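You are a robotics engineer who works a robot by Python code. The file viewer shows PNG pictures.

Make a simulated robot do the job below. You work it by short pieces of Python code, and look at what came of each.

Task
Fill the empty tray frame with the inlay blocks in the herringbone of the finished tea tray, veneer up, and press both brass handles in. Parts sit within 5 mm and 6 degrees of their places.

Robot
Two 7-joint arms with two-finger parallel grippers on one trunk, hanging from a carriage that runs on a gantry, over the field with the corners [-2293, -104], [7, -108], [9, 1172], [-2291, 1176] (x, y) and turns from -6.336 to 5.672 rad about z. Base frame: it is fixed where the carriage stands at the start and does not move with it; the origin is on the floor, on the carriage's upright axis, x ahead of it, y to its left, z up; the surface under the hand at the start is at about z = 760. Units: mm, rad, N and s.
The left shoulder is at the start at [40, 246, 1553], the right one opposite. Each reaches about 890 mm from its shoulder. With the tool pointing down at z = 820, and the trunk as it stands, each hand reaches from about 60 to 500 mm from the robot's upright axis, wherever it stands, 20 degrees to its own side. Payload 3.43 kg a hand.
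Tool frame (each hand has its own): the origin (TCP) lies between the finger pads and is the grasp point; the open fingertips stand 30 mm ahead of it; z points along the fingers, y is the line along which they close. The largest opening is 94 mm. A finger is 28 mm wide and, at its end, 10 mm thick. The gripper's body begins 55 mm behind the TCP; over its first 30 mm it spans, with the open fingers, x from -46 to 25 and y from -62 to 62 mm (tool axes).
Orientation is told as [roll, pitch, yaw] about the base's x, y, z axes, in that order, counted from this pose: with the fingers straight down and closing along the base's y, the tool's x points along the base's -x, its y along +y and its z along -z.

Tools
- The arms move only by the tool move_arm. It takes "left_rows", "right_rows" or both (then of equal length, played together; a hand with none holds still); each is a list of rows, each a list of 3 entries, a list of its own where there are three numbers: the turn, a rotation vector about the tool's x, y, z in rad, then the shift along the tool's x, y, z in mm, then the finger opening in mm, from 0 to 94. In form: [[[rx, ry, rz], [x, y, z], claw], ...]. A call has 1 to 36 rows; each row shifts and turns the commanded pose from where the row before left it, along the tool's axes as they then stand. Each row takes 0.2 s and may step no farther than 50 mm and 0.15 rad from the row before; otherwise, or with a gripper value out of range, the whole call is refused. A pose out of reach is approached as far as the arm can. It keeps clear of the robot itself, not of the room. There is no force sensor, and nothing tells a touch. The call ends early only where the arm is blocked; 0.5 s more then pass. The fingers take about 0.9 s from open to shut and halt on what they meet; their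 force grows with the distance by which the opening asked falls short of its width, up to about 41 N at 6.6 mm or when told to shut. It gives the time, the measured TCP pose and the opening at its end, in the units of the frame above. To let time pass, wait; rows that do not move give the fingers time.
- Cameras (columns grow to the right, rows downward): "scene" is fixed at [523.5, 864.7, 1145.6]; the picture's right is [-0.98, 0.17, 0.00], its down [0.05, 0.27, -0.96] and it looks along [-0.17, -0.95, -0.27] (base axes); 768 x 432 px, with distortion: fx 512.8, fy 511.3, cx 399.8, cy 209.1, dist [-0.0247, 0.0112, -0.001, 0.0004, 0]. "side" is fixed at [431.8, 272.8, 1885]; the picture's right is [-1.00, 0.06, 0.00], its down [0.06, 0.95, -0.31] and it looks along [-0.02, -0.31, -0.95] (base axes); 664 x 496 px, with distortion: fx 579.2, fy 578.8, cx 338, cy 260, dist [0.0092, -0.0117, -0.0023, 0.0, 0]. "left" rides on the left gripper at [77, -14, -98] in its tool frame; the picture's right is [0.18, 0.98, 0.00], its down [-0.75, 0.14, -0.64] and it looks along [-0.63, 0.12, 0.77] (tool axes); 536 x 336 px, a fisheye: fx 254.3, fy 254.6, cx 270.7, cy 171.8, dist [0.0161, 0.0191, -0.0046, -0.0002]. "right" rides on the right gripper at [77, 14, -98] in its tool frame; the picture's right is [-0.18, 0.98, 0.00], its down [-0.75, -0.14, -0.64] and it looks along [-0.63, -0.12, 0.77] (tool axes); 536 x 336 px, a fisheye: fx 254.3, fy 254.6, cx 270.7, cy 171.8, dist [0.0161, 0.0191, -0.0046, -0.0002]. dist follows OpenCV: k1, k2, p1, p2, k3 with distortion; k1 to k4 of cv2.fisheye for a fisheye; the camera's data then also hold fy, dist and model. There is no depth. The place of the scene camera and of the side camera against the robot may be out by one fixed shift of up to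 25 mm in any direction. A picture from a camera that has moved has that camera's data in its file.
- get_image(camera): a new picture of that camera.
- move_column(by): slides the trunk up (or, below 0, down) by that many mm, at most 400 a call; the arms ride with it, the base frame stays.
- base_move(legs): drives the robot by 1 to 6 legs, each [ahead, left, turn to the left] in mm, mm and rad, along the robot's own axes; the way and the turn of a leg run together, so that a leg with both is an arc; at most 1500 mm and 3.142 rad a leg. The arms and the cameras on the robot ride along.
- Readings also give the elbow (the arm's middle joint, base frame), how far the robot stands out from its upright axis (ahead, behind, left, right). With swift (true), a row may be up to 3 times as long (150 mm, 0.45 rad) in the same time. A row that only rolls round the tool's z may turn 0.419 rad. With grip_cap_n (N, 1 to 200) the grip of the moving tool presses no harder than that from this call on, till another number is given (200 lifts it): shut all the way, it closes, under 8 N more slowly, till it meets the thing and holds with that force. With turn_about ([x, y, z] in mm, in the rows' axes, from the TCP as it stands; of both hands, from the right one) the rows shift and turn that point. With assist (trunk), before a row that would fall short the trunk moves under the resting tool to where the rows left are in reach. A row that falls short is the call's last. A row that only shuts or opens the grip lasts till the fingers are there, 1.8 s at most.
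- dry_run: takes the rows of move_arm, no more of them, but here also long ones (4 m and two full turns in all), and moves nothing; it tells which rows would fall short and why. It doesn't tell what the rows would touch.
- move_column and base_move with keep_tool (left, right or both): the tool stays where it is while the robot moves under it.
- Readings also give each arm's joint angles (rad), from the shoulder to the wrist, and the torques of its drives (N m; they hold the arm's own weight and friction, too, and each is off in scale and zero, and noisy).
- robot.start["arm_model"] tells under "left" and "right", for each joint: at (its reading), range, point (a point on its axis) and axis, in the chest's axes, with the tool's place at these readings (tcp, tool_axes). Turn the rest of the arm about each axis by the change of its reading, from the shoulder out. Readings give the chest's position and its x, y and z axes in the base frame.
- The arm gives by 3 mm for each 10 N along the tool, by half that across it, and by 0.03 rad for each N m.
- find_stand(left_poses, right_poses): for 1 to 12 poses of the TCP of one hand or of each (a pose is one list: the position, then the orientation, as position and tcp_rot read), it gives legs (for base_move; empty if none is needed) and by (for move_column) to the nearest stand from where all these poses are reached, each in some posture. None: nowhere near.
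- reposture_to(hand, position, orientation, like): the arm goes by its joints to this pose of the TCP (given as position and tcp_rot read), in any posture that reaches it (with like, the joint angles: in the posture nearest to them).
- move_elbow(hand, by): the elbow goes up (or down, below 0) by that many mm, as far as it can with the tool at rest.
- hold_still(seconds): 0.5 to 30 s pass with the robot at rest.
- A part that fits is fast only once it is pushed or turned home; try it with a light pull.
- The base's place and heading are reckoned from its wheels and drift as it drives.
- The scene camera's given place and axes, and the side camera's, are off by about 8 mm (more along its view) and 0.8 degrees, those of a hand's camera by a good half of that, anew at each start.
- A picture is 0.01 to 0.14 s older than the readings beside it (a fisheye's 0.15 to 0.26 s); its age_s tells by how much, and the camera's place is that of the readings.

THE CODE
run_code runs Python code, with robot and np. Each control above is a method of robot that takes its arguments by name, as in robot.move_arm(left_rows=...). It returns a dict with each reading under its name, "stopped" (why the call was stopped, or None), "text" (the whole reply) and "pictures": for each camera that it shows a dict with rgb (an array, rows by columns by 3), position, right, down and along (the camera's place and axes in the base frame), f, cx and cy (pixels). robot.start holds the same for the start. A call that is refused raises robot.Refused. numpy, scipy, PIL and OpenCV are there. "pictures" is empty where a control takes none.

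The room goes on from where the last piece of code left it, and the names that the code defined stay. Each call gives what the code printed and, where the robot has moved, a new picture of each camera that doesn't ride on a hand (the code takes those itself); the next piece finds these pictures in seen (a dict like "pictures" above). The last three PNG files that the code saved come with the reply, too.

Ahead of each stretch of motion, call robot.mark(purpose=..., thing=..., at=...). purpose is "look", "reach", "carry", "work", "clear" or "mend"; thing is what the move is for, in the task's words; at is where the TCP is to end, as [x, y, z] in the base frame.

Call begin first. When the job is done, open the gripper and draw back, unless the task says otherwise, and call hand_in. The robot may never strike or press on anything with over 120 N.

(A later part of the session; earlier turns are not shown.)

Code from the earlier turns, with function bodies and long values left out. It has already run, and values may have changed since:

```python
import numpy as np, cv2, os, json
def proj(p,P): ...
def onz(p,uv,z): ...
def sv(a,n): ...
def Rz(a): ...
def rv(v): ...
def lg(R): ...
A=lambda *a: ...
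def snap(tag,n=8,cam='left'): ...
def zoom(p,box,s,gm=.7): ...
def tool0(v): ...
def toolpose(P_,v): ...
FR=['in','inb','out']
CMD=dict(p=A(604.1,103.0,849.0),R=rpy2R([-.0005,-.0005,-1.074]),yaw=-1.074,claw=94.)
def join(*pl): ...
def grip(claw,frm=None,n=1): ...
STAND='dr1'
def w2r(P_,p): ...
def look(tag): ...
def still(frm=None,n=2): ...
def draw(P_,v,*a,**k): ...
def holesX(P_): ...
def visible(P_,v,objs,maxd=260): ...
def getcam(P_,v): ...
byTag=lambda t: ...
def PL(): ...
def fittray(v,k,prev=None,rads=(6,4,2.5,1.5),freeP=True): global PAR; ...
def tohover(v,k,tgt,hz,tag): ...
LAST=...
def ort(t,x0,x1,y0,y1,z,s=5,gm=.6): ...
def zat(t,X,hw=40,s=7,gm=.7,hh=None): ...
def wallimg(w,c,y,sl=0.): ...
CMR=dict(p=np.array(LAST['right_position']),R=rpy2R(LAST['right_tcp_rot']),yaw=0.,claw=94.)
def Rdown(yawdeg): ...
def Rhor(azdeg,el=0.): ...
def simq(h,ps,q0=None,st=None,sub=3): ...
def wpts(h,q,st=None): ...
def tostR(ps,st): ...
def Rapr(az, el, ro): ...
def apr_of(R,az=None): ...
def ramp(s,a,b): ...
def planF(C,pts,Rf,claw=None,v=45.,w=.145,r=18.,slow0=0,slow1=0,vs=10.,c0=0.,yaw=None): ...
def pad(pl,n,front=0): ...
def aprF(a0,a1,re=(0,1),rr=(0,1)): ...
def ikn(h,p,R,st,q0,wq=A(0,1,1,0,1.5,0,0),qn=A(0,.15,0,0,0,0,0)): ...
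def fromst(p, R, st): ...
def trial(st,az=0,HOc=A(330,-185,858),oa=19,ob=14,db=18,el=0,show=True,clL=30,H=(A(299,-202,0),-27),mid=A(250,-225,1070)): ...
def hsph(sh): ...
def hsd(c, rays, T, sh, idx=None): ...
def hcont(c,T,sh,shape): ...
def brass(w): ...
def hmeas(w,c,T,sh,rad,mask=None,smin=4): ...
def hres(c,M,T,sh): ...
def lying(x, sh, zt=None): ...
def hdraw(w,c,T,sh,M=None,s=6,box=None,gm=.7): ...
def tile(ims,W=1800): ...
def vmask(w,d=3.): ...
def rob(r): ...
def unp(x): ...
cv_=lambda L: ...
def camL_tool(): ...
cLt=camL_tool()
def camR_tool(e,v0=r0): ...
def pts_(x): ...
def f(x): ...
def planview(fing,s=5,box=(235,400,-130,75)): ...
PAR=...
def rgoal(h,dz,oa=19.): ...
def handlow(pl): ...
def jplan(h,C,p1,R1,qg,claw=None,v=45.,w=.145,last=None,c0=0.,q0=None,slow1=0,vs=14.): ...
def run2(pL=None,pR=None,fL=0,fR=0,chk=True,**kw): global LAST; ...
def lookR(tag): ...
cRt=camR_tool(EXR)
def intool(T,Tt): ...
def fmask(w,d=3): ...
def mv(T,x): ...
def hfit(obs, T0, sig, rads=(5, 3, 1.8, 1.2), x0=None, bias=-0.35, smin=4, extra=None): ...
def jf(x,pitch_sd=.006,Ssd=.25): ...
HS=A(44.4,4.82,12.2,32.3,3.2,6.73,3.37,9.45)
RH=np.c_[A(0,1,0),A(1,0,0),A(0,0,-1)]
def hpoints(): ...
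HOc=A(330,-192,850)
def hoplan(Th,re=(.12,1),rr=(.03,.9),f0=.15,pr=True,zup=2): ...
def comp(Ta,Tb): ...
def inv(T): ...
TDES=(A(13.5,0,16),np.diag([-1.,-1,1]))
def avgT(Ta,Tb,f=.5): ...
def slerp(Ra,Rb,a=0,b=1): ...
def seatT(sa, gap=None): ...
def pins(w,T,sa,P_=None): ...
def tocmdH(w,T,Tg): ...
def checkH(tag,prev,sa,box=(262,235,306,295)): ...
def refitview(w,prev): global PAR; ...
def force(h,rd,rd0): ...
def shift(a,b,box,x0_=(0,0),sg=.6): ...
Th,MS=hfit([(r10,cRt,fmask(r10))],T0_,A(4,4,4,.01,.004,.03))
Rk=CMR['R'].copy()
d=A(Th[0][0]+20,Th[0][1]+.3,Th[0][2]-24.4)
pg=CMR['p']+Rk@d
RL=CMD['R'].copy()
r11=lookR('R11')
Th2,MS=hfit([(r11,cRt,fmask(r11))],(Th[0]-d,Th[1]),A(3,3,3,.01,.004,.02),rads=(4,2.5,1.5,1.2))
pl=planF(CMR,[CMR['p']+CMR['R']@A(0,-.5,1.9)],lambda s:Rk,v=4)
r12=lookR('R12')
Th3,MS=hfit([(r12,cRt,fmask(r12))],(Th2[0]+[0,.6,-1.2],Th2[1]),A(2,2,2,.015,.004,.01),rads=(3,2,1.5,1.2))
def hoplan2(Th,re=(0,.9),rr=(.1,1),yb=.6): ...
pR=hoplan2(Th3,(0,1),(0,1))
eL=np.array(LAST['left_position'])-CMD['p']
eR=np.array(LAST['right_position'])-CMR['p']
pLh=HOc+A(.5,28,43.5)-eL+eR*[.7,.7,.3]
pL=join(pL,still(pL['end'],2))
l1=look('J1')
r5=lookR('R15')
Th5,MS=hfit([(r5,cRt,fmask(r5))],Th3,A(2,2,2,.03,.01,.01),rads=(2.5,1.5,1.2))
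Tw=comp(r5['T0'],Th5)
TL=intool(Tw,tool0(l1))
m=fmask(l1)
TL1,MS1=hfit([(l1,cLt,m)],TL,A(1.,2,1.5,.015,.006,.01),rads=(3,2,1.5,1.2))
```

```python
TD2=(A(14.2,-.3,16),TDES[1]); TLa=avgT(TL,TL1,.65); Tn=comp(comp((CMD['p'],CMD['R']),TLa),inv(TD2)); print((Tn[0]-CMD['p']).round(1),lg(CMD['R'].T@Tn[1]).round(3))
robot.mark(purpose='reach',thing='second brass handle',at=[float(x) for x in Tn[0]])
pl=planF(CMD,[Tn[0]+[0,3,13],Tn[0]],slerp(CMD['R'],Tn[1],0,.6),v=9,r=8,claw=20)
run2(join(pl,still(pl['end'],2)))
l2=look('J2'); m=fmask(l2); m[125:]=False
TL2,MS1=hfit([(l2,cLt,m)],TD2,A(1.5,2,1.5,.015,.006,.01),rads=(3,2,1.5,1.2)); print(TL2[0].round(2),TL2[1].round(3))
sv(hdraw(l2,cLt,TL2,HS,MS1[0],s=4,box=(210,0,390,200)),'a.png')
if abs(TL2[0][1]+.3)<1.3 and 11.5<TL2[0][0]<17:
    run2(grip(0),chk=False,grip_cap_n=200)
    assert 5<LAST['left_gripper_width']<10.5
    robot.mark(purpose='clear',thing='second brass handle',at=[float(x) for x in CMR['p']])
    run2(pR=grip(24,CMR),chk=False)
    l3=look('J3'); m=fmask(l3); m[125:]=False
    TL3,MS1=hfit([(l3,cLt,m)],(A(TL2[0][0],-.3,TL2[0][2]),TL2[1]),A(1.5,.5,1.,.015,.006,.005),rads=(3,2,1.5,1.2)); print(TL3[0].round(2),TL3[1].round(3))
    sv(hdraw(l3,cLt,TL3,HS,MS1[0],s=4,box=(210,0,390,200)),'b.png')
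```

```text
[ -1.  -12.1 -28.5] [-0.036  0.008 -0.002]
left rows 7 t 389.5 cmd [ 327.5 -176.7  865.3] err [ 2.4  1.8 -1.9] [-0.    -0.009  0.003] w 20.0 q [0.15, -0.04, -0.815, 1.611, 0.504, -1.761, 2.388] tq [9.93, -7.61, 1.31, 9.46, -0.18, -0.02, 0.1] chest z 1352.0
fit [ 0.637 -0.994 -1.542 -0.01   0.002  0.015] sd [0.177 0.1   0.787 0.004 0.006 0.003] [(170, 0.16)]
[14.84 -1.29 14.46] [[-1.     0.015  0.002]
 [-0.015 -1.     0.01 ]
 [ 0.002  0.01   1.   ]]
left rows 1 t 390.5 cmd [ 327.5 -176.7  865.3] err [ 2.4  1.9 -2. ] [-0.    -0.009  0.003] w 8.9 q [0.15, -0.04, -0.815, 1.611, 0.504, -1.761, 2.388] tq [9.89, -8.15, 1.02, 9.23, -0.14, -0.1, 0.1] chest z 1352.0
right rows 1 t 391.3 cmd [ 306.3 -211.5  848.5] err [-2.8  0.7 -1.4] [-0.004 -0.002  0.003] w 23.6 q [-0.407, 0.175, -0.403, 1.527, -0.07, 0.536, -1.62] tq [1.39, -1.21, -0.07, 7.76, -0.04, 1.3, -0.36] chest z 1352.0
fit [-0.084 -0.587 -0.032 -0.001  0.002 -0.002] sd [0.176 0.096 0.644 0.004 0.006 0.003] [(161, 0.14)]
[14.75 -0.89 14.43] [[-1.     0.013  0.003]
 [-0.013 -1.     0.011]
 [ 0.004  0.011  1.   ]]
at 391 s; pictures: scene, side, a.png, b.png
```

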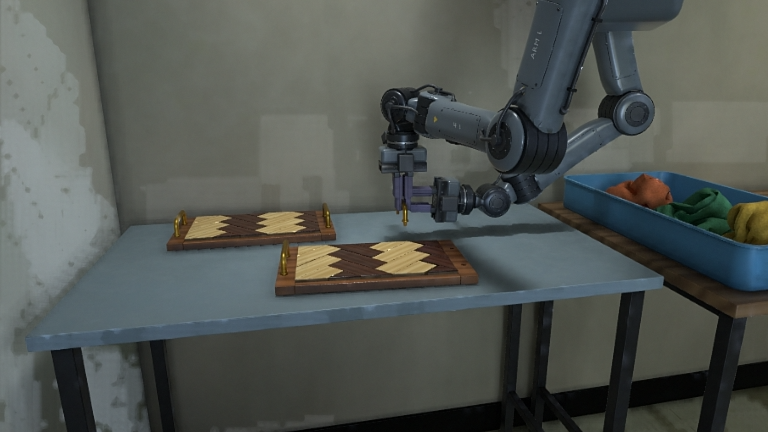

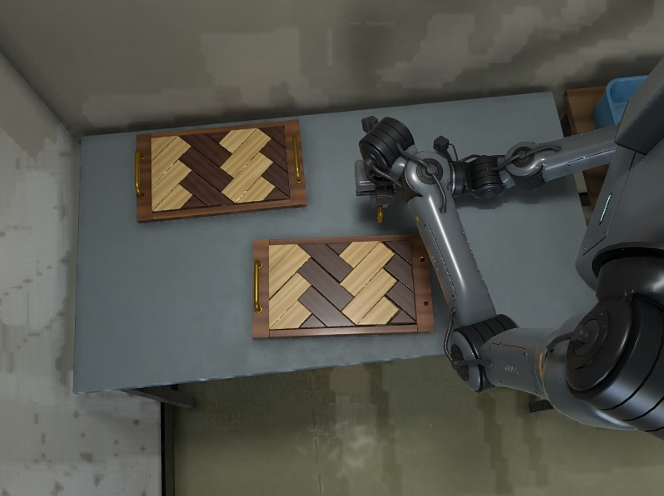

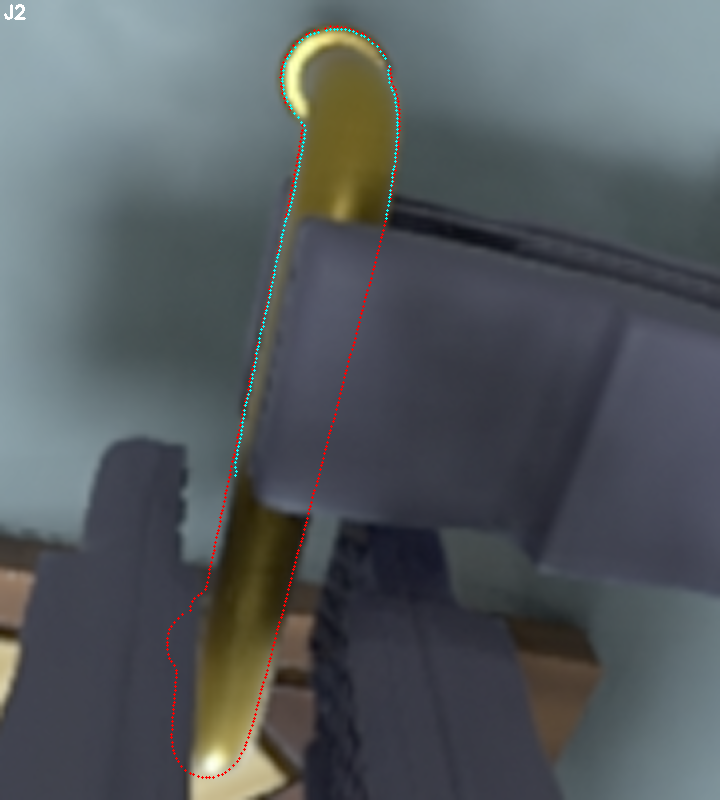

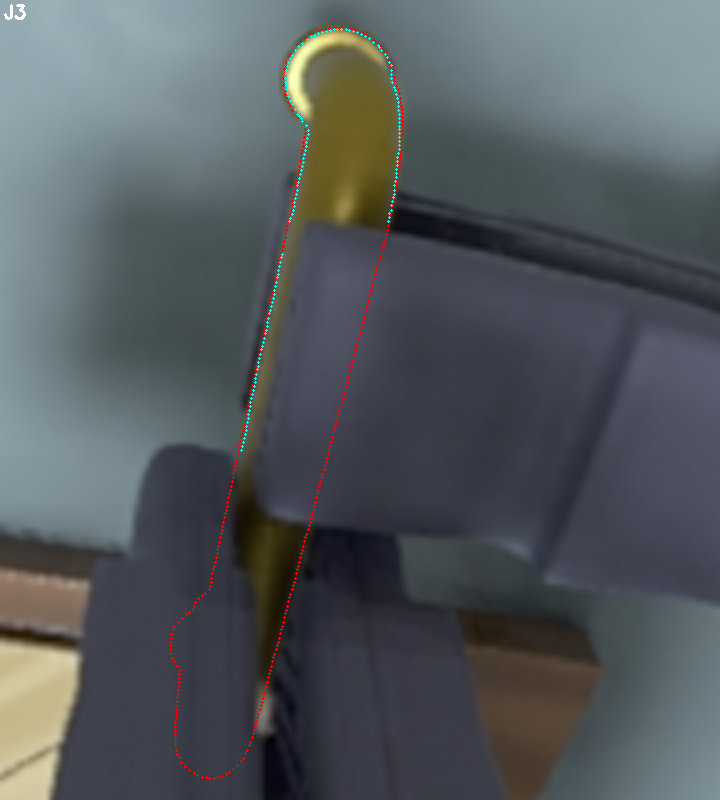

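```python
HELD=(A(14.7,-.5,15.2),rv([0,0,-.008])@TL3[1]); print(HELD[1].round(3))
Tg=comp(seatT(-1,9),inv(HELD)); eL=np.array(LAST['left_position'])-CMD['p']; pg=w2r(PAR,Tg[0])-eL*.8; Rg=Rz(-PAR[STAND][2])@Tg[1]; print(pg.round(1),eL.round(1))
pL=planF(CMD,[CMD['p']+[-3,45,0],np.r_[pg[:2],CMD['p'][2]-2],pg],slerp(CMD['R'],Rg,.1,.8),v=26,r=[35,18],slow0=3,slow1=5,vs=9); pL=join(pL,still(pL['end'],3))
RR=CMR['R'].copy(); pR=planF(CMR,[CMR['p']+[-45,0,0],A(185,-255,935)],slerp(RR,Rhor(-8,12),.25,1),claw=94,c0=.3,v=30,r=30,slow0=3,vs=14)
Q=simq('right',pR['ps'],sub=1); W_=wpts('right',Q[-1,:7])[2]; print(len(pR['ps']),len(pL['ps']),handlow(pR),Q[-1].round(2),W_[3].round(),W_[4].round(),simq('left',pL['ps'],sub=1)[-1].round(2))
print(np.array([p for p,R in pR['ps']])[:6].round()); print(np.array([p for p,R in pL['ps']])[:5].round())
robot.mark(purpose='carry',thing='second brass handle',at=[float(x) for x in Tg[0]])
run2(pL,pR,fL=3)
l4=look('J4'); fittray(l4,None,freeP=False); print(PAR['vJ4'].round(4))
m=fmask(l4); m[125:]=False
TL4,MS1=hfit([(l4,cLt,m)],HELD,A(.7,.3,.7,.015,.006,.006),rads=(2,1.5,1.2)); print(TL4[0].round(2),TL4[1].round(3))
Tw=pins(l4,HELD,-1); Tw=pins(l4,TL4,-1)
sv(draw(PAR,l4,FR+visible(PAR,l4,PL()),None,s=3,box=(0,0,536,300),gm=.6),'a.png')
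sc_=snap('SCJ4',12,'scene'); cc=getcam(PAR,sc_); bx=(442,220,486,290)
o=hdraw(sc_,cc,Tw,HS,s=14,box=bx,gm=.6)
for X in holesX(PAR):
    p_=proj(cc,X[None])[0]; cv2.drawMarker(o,(int((p_[0]-bx[0]+.5)*14),int((p_[1]-bx[1]+.5)*14)),(0,255,255),cv2.MARKER_CROSS,14,1)
o2=hdraw(l4,cLt,TL4,HS,MS1[0],s=7,box=(245,0,345,140)); th=np.linspace(0,6.28,40)
for X in holesX(PAR):
    for p_ in proj(getcam(PAR,l4),X+np.c_[5.1*np.cos(th),5.1*np.sin(th),0*th]): cv2.circle(o2,(int((p_[0]-245+.5)*7),int((p_[1]+.5)*7)),1,(0,255,0),-1)
sv(tile([zoom(sc_,bx,14,.6),o,o2],2000),'b.png')
```

```text
[[-1.     0.005  0.003]
 [-0.005 -1.     0.011]
 [ 0.004  0.011  1.   ]]
[247.6 -13.8 845.5] [ 2.2  2.  -2.2]
8 15 min y -336 min z 784 [-0.89  0.32 -0.22  2.16  0.03  0.13 -1.54  0.  ] [-326. -190. 1125.] [ -72. -218. 1001.] [-0.17  0.38 -0.94  2.08  0.57 -1.69  2.47  0.1 ]
[[ 306. -211.  849.]
 [ 299. -211.  849.]
 [ 272. -212.  850.]
 [ 248. -219.  864.]
 [ 230. -229.  884.]
 [ 212. -240.  904.]]
[[ 328. -177.  865.]
 [ 327. -173.  865.]
 [ 326. -156.  865.]
 [ 321. -133.  865.]
 [ 311. -112.  865.]]
left rows 17 t 394.8 cmd [247.6 -13.8 845.5] err [ 0.9  0.9 -2.9] [0.002 0.    0.002] w 8.9 q [-0.192, 0.377, -0.92, 2.073, 0.539, -1.676, 2.484] tq [3.58, -0.66, 1.23, 9.17, -0.08, -0.01, 0.07] chest z 1353.0
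right rows 17 t 394.8 cmd [ 185. -255.  935.] err [-2.7 -0.5 -2.1] [ 0.001 -0.004  0.003] w 93.7 q [-0.895, 0.318, -0.211, 2.157, 0.01, 0.143, -1.538] tq [-5.34, 2.14, 0.29, 7.82, 0.15, 1.32, -0.23] chest z 1353.0
J4 sd [0.1121, 0.334, 0.2969, 0.0017, 0.0014, 0.0014]
   out [(2, 53, 's', 0.02), (3, 26, 's', 0.03)]
   pD8 [(1, 3, 's', 0.32), (2, 15, 's', -0.48), (3, 11, 's', -0.01)]
   pL3 [(1, 1, 's', 0.16), (3, 1, 'F', -0.73)]
   pL2 [(3, 1, 's', 0.59)]
   pL1 [(0, 14, 's', 0.43), (1, 2, 's', 0.02)]
   pD2 [(3, 1, 's', 1.87)]
   pD1 [(2, 12, 's', -0.14)]
   placed {'pD8': [2.79, 0.9, 0.46], 'pL3': [2.87, 0.33, -0.04], 'pL2': [3.21, -1.21, 0.21], 'pL1': [3.14, -0.78, -0.93], 'pD2': [0.2, -2.7, 0.0], 'pD1': [-2.09, -1.67, -0.44]}
[ 1.276   0.3192 -0.9609  0.0034 -0.0022 -0.0056]
fit [-0.016  0.201  0.549  0.002  0.    -0.002] sd [0.18  0.077 0.408 0.004 0.006 0.002] [(243, 0.1)]
[14.68 -0.3  15.75] [[-1.     0.003  0.004]
 [-0.003 -1.     0.01 ]
 [ 0.004  0.01   1.   ]]
pin tips off their holes (a,b,height): -b [ 0.66 -0.86  6.05]  +b [ 1.07 -0.56  6.51] | lean [0.0032 0.0051]
pin tips off their holes (a,b,height): -b [ 0.64 -0.84  5.51]  +b [ 0.86 -0.54  5.95] | lean [0.0049 0.005 ]
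at 395 s; pictures: scene, side, a.png, b.png
```

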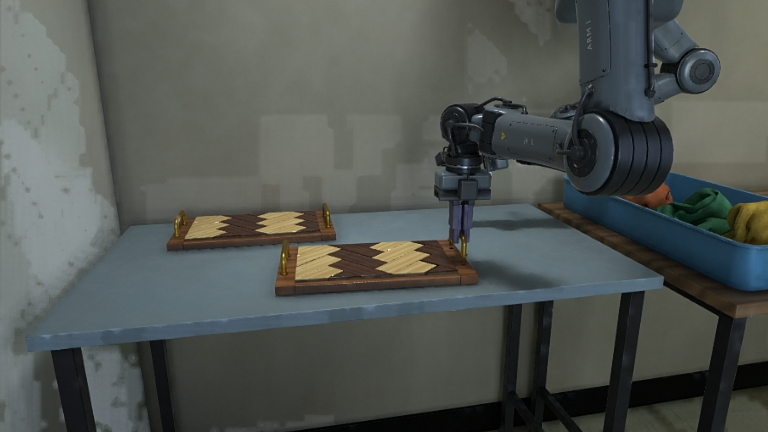

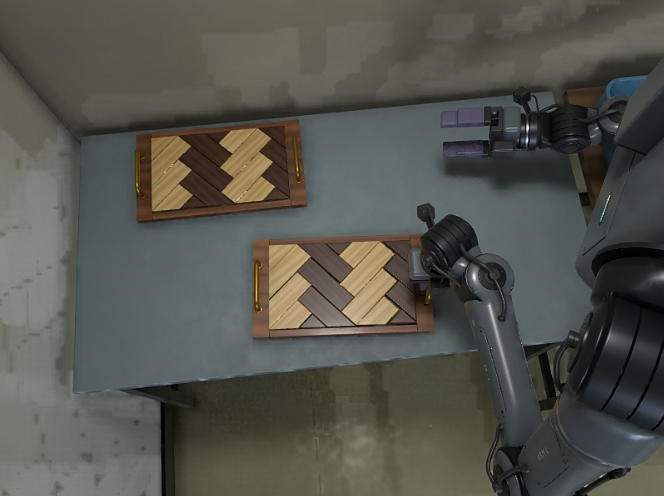

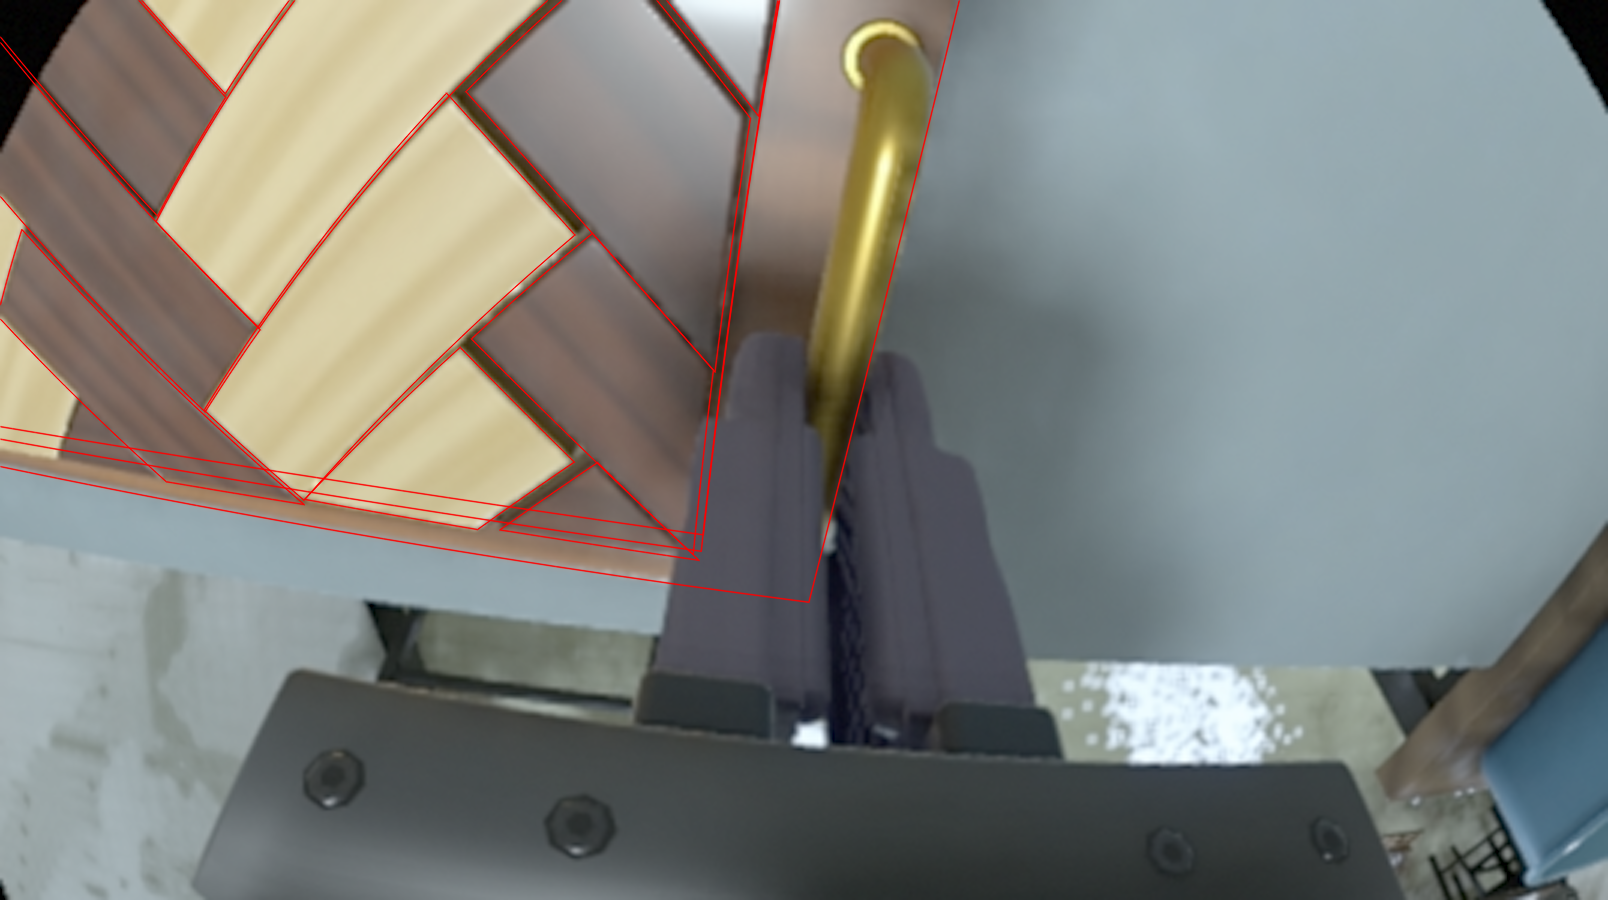

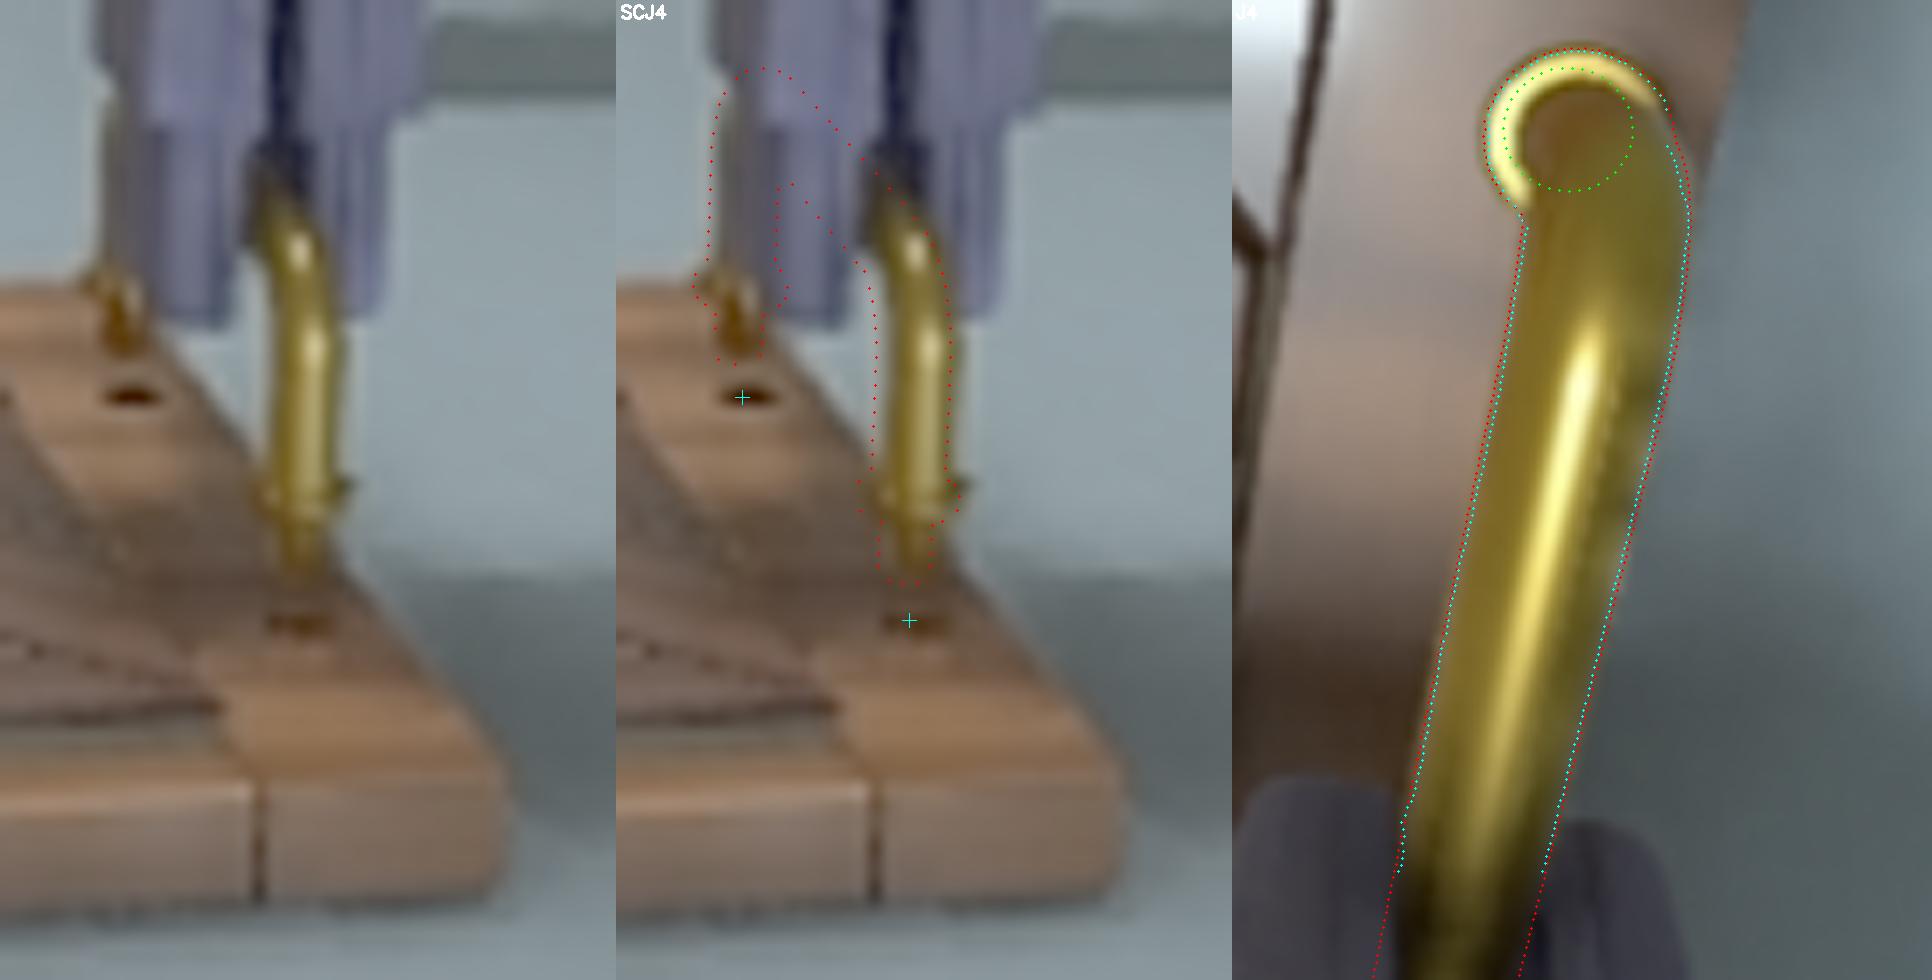

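```python
HELD=avgT(HELD,TL4,.7); pg,Rg=tocmdH(l4,HELD,seatT(-1)); pg=pg-[0,0,2.5]; print((pg-CMD['p']).round(2),lg(Rg@CMD['R'].T).round(4))
robot.mark(purpose='work',thing='second brass handle',at=[float(x) for x in comp(seatT(-1),inv(HELD))[0]])
pl=planF(CMD,[np.r_[pg[:2],CMD['p'][2]-2.5],pg],slerp(CMD['R'],Rg,0,.2),v=2.7,r=1.5); run2(join(pl,still(pl['end'],2)))
l5=look('J5'); refitview(l5,l4); print(force('left',l5['rd'],l4['rd'])); m=fmask(l5); m[125:]=False
TL5,MS1=hfit([(l5,cLt,m)],HELD,A(.7,.3,1.5,.015,.008,.004),rads=(2,1.5,1.2)); print(TL5[0].round(2)); pins(l5,HELD,-1)
sc_=snap('SCJ5',12,'scene'); bx=(442,225,486,290); sv(tile([zoom(sc_,bx,14,.6),hdraw(sc_,getcam(PAR,sc_),seatT(-1),HS,s=14,box=bx,gm=.6),hdraw(l5,cLt,HELD,HS,MS1[0],s=6,box=(245,0,345,140))],2000),'a.png')
```

```text
[ -0.56   1.   -17.91] [-0.0049  0.0045  0.0031]
left rows 10 t 397.1 cmd [247.1 -12.8 827.6] err [ 1.4  2.  -1.6] [ 0.001 -0.004 -0.003] w 8.9 q [-0.229, 0.349, -0.885, 2.03, 0.545, -1.621, 2.44] tq [3.43, -2.04, -0.37, 9.1, -0.22, 0.48, 0.2] chest z 1351.5
J5 [ 1.3173 -0.3313 -0.8648  0.0042 -0.0006 -0.0064]
   out [(2, 50, 's', 0.06), (3, 24, 's', 0.01)]
   pD8 [(2, 10, 's', -0.5), (3, 11, 's', -0.24)]
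   pL3 [(1, 1, 's', 0.97), (3, 1, 'F', -1.12)]
   pL2 [(3, 2, 's', 0.05)]
   pL1 [(0, 15, 's', 0.33), (1, 2, 's', -0.26)]
   pD3 [(3, 1, 's', 0.51)]
   pD2 [(3, 1, 's', 1.58)]
   pD1 [(2, 13, 's', -0.23)]
(array([-1.8, -3.9, -2.5]), array([ 0.2,  0.3, -0.4,  0. ,  0.1,  0.1,  0.1]))
fit [-0.154  0.087  0.077 -0.002  0.003 -0.002] sd [0.223 0.089 0.543 0.004 0.007 0.002] [(230, 0.17)]
[14.53 -0.27 15.66]
pin tips off their holes (a,b,height): -b [ 0.01 -0.43 -9.58]  +b [ 0.33 -0.13 -9.46] | lean [0.002  0.0014]
at 397 s; pictures: scene, side, a.png
```

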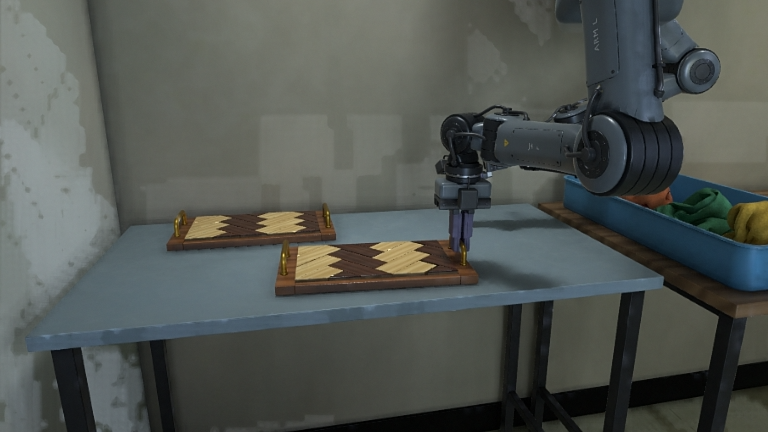

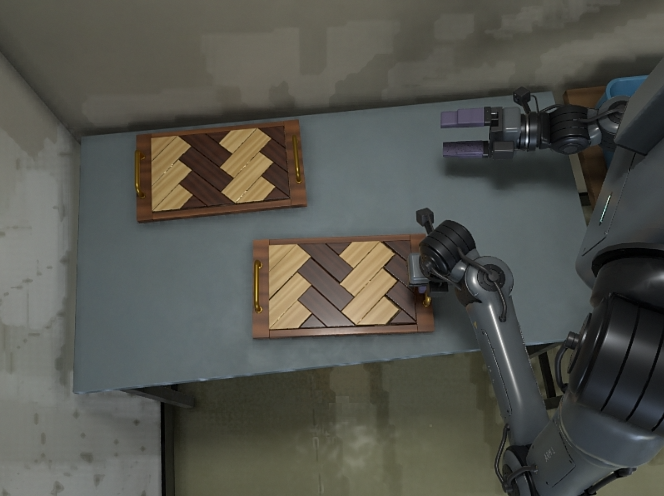

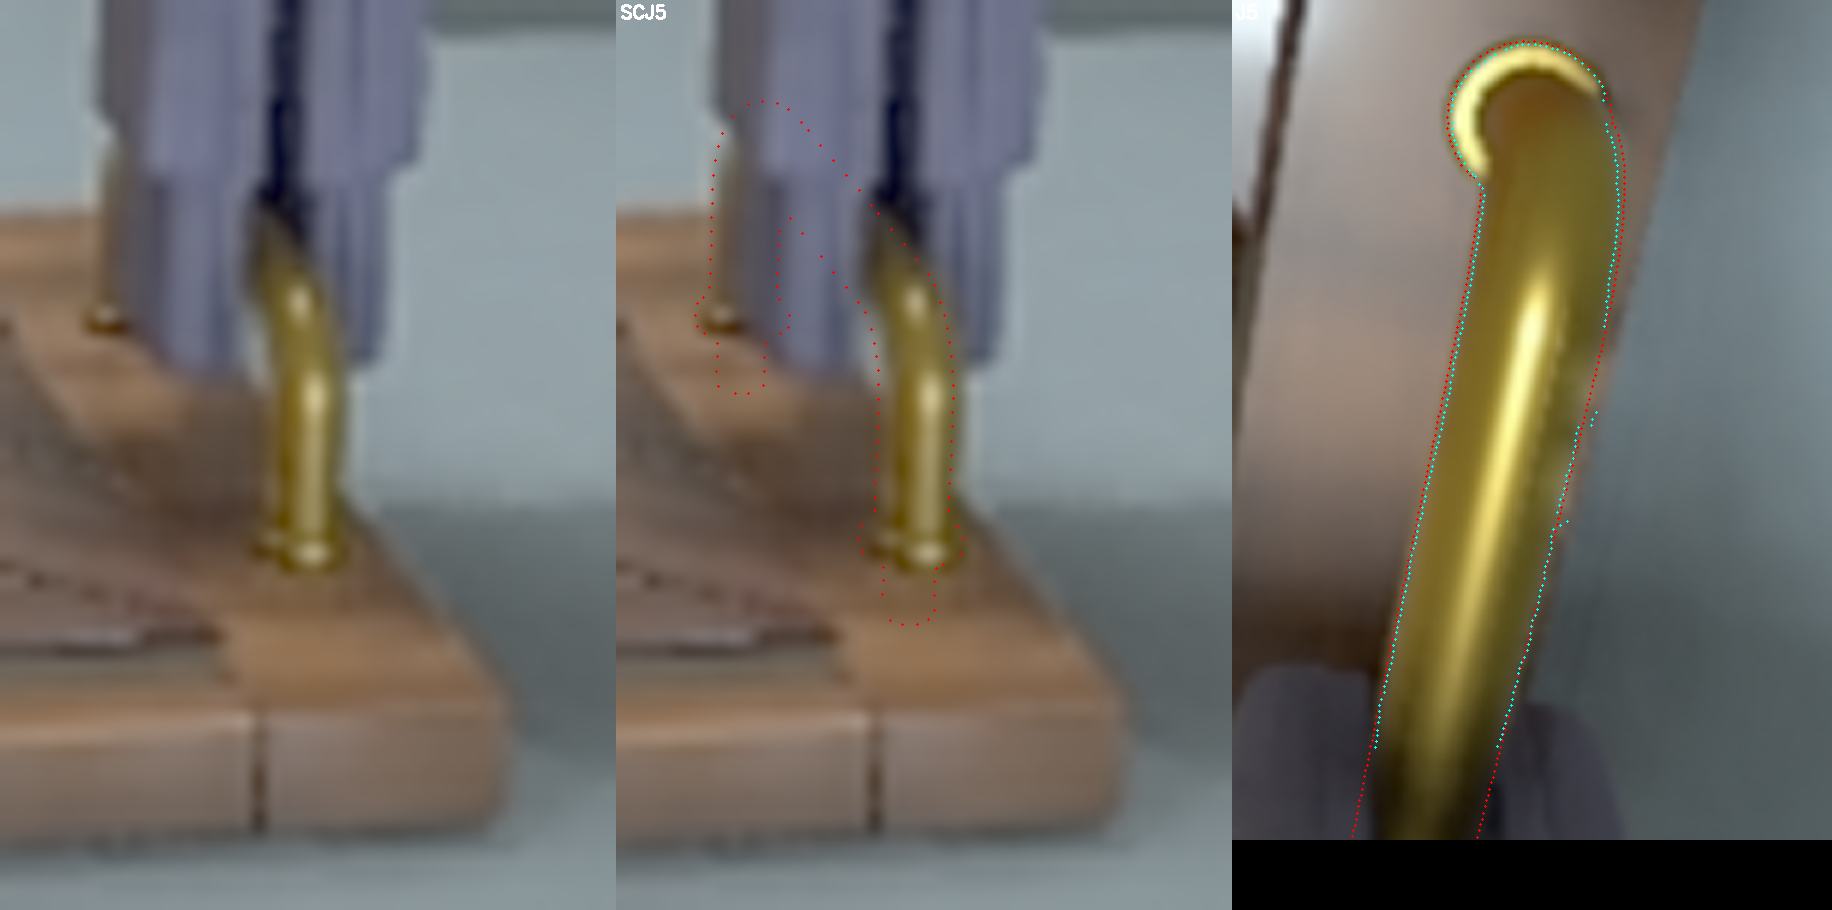

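```python
sdz=snap('SDz',12,'side'); scz=snap('SCz2',12,'scene'); cs=getcam(PAR,sdz); cc=getcam(PAR,scz)
def refT(u0,u1):
    P=onz(cs,[u0,u1],810); d=P[1]-P[0]; return P.mean(0),Rz(np.arctan2(d[1],d[0])-np.pi/2)@RH
def nopin(w,c,T,base=None):
    # mask out the pins, which are hidden in the rail
    m=np.ones(w['rgbf'].shape[:2],np.uint8) if base is None else base.astype(np.uint8).copy()
    for g in(-1,1):
        for z in np.linspace(HS[3]+3,HS[3]+HS[7],5):
            X=T[0]+T[1]@A(g*HS[0],0,z); u=proj(c,X[None])[0]; cv2.circle(m,(int(round(u[0])),int(round(u[1]))),int(4.5*c['f']/np.linalg.norm(X-c['position'])+1.5),0,-1)
    return m>0
ims=[]
for nm,T0_,tags in (('finished -a',refT((296,136),(300,178)),('D5h','L2m')),('finished +a',refT((139,151),(138,193)),('D2a','L2a')),('mine +a',seatT(1),('J1',))):
    if nm.startswith('mine'): w=byTag('J1'); fittray(w,None,freeP=False)
    obs=[(sdz,cs,None),(scz,cc,None)]; T,_=hfit([(w,c,nopin(w,c,T0_)) for w,c,m in obs],T0_,A(4,4,3,.002,.002,.03),rads=(3,2,1.3),smin=3); print(nm,'fixed cameras',T[0].round(1))
    obs=[(byTag(t),getcam(PAR,byTag(t)),vmask(byTag(t))) for t in tags]
    T2,MS_=hfit([(w,c,nopin(w,c,T,m)) for w,c,m in obs],T,A(2,2,3,.002,.002,.02),rads=(4,2.5,1.5),smin=3); print(nm,'hand views',T2[0].round(1))
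    ims+=[hdraw(w,c,T2,HS,M,s=5) for (w,c,m),M in zip(obs,MS_)]+[hdraw(scz,cc,T,HS,s=10)]
sv(tile(ims),'a.png')
```

```text
fit [-3.739 -2.083  1.852 -0.    -0.     0.004] sd [0.27  1.044 1.436 0.002 0.002 0.009] [(50, 0.1), (11, 0.8)]
finished -a fixed cameras [ 478.8 -295.7  811.9]
fit [ 2.602 -1.1    0.866  0.     0.     0.012] sd [0.17  0.276 0.161 0.002 0.002 0.003] [(183, 0.41), (45, 0.26)]
finished -a hand views [ 481.4 -296.8  812.7]
fit [ 3.626 -5.671  0.722 -0.     0.     0.017] sd [0.265 0.792 0.429 0.002 0.002 0.005] [(93, 0.13), (66, 0.13)]
finished +a fixed cameras [ 808.9 -285.4  810.7]
fit [ 1.081 -0.204  0.622  0.    -0.     0.017] sd [0.195 0.556 0.497 0.002 0.002 0.005] [(122, 0.33), (14, 0.29)]
finished +a hand views [ 810.  -285.6  811.3]
J1 sd [0.4829, 0.5436, 0.3155, 0.0014, 0.0016, 0.0017]
   out [(1, 28, 's', -0.05), (2, 18, 's', -0.46), (3, 3, 's', 0.21)]
   pD6 [(0, 26, 's', 0.17)]
   pL3 [(0, 1, 'F', -1.73), (2, 2, 's', -1.58)]
   pD3 [(3, 9, 's', -0.19)]
   placed {'pD6': [1.5, -0.6, 0.11], 'pL3': [2.87, 0.33, -0.04], 'pD3': [-0.2, -1.2, 0.0]}
fit [-0.133  1.778  0.077 -0.     0.    -0.005] sd [0.184 0.794 0.717 0.002 0.002 0.005] [(99, 0.27), (62, 0.28)]
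mine +a fixed cameras [572.7 -32.5 810.1]
fit [-0.099 -4.082  0.194  0.001 -0.     0.014] sd [1.068 0.924 0.807 0.002 0.002 0.006] [(171, 0.14)]
mine +a hand views [572.6 -36.5 810.3]
at 397 s; pictures: a.png
```

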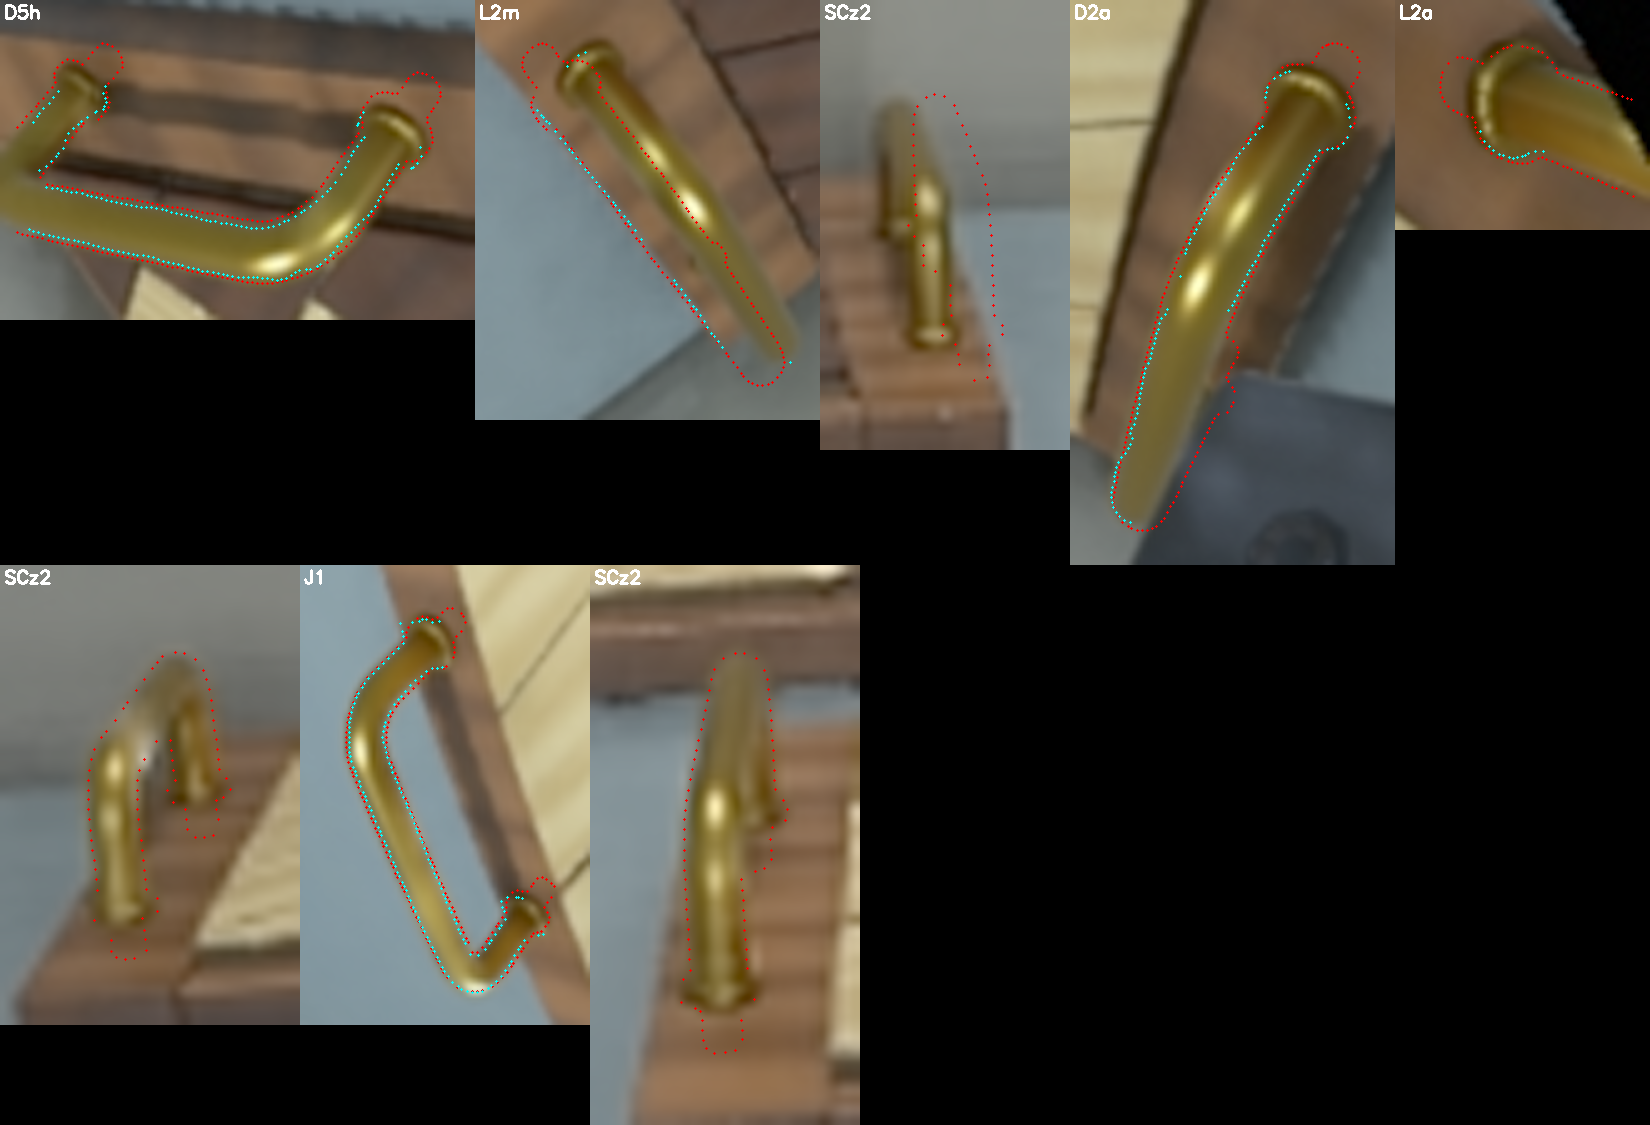

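```python
Rk=CMD['R'].copy(); x_,y_=CMD['p'][:2]
p2=grip(18); top=A(x_-.2,y_-14.5,852.)
p3=planF(p2['end'],[A(x_,y_-3,851),top],lambda s:Rk,v=12,r=8); p4=grip(0,p3['end'])
run2(join(p2,p3,p4))
l9=look('J9'); refitview(l9,l5); Tt=toolpose(PAR,l9); print('tool',Tt[0].round(2)); Ts=intool(seatT(-1),Tt); m=fmask(l9); m[125:]=False
T9,MS1=hfit([(l9,cLt,m)],Ts,A(.7,.7,1,.03,.005,.005),rads=(2.5,1.5,1.2)); print('bar in tool',T9[0].round(2),'if seated',Ts[0].round(2))
scA=snap('SCJ9',12,'scene'); sv(tile([zoom(scA,(442,215,486,290),12,.6),hdraw(l9,cLt,T9,HS,MS1[0],s=6,box=(235,10,335,160))],1900),'a.png')
```

```text
left rows 6 t 399.8 cmd [246.9 -27.3 852. ] err [ 0.4  0.3 -2.9] [ 0.001 -0.004 -0.003] w 0.1 q [-0.152, 0.358, -0.949, 2.066, 0.538, -1.703, 2.506] tq [2.9, -1.27, 1.22, 9.21, -0.08, 0.0, 0.06] chest z 1350.6
J9 [ 1.6818  0.1567 -0.4304  0.0039  0.001  -0.0042]
   out [(2, 57, 's', 0.06), (3, 24, 's', -0.04)]
   pD8 [(1, 6, 's', 0.26), (2, 15, 's', -0.74), (3, 11, 's', 0.08)]
   pD7 [(2, 5, 's', 0.06)]
   pL3 [(3, 1, 'F', -0.74)]
   pL2 [(3, 1, 's', 0.55)]
   pL1 [(0, 13, 's', 0.42), (1, 2, 's', 0.08)]
   pD4 [(2, 1, 's', 0.36)]
   pD1 [(2, 14, 's', -0.3)]
tool [249.44 -27.93 848.84]
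fit [-0.16   0.095  1.362 -0.001 -0.     0.   ] sd [0.192 0.12  0.709 0.005 0.005 0.003] [(176, 0.17)]
bar in tool [-1.06 -0.34 40.21] if seated [-0.9  -0.44 38.85]
at 400 s; pictures: scene, side, a.png
```

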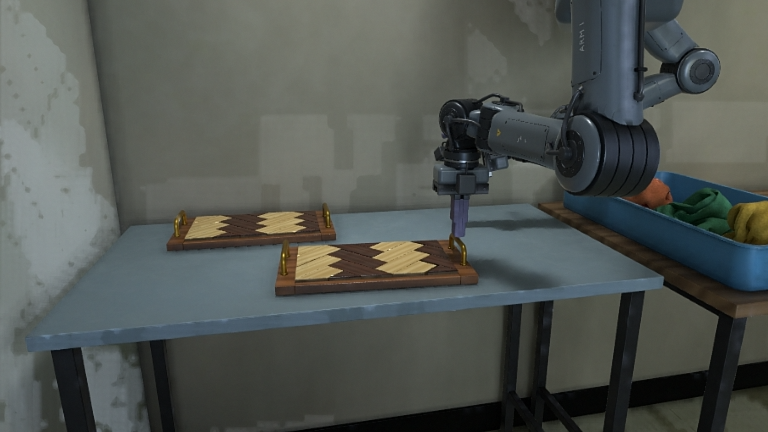

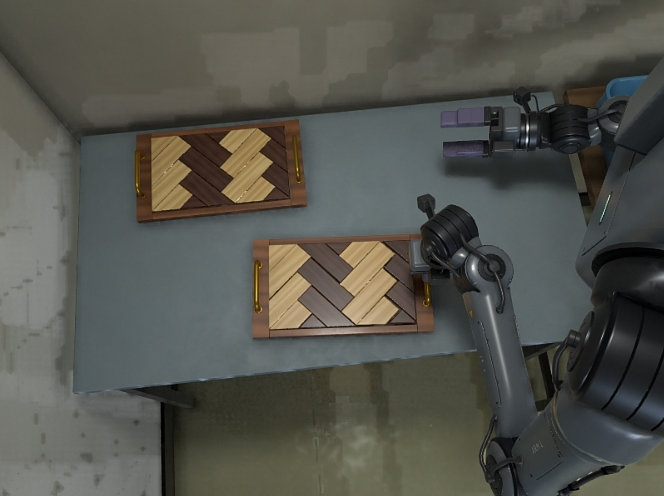

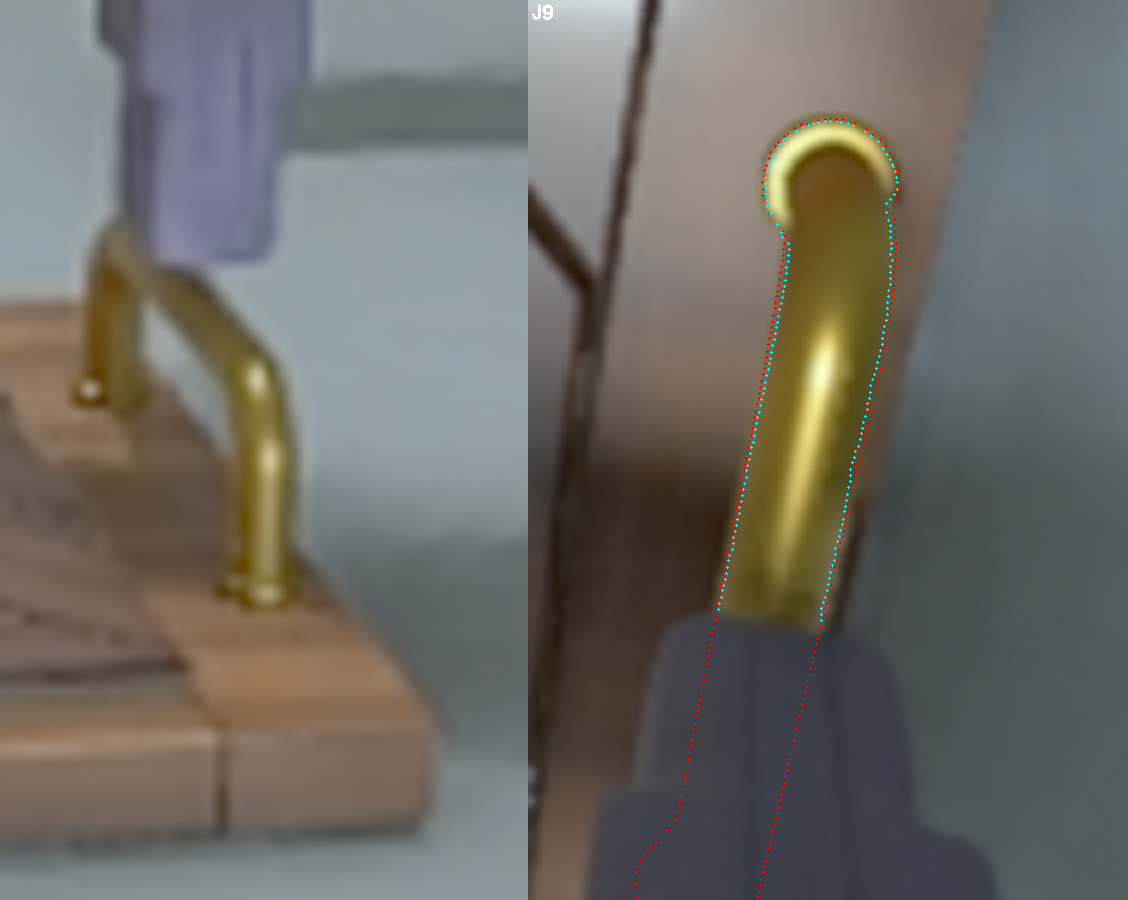

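```python
pl=planF(CMD,[CMD['p']+[0,.5,-22.5]],lambda s:Rk,v=3.6); run2(join(pl,still(pl['end'],2)))
l10=look('J10'); scB=snap('SCJ10',12,'scene'); print(force('left',l10['rd'],l9['rd']))
print('leg',shift(scA,scB,(459,246,469,268)),'frame',shift(scA,scB,(445,272,482,290)))
refitview(l10,l5); print('tool',toolpose(PAR,l10)[0].round(2))
sv(tile([zoom(w,(442,215,486,290),12,.6) for w in(scA,scB)],1900),'a.png')
```

```text
left rows 10 t 401.9 cmd [246.9 -26.8 829.5] err [ 0.3  1.  14.5] [ 0.002 -0.    -0.003] w 0.1 q [-0.162, 0.347, -0.941, 2.049, 0.545, -1.688, 2.492] tq [-0.2, 4.27, 0.93, -4.91, -0.01, 2.31, 0.01] chest z 1352.3
(array([  6.7,  -9.7, -45.4]), array([ 0.4,  0.4, -0.7,  0. ,  0.1,  0.1, -0.1]))
leg [-0.02 -0.06] frame [ 0.02 -0.06]
J10 [ 1.5072  0.6545 -0.9135  0.0033 -0.0006 -0.0048]
   out [(2, 55, 's', 0.06), (3, 23, 's', -0.02)]
   pD8 [(1, 6, 's', 0.22), (2, 16, 's', -0.76), (3, 11, 's', -0.04)]
   pD7 [(2, 3, 's', 0.06)]
   pL4 [(1, 2, 's', 0.01)]
   pL3 [(1, 1, 's', 0.08), (3, 2, 'F', -0.56)]
   pL2 [(3, 1, 's', 0.64)]
   pL1 [(0, 14, 's', 0.49), (1, 2, 's', 0.31)]
   pD1 [(2, 16, 's', -0.32)]
tool [248.67 -25.89 843.03]
at 402 s; pictures: scene, side, a.png
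```

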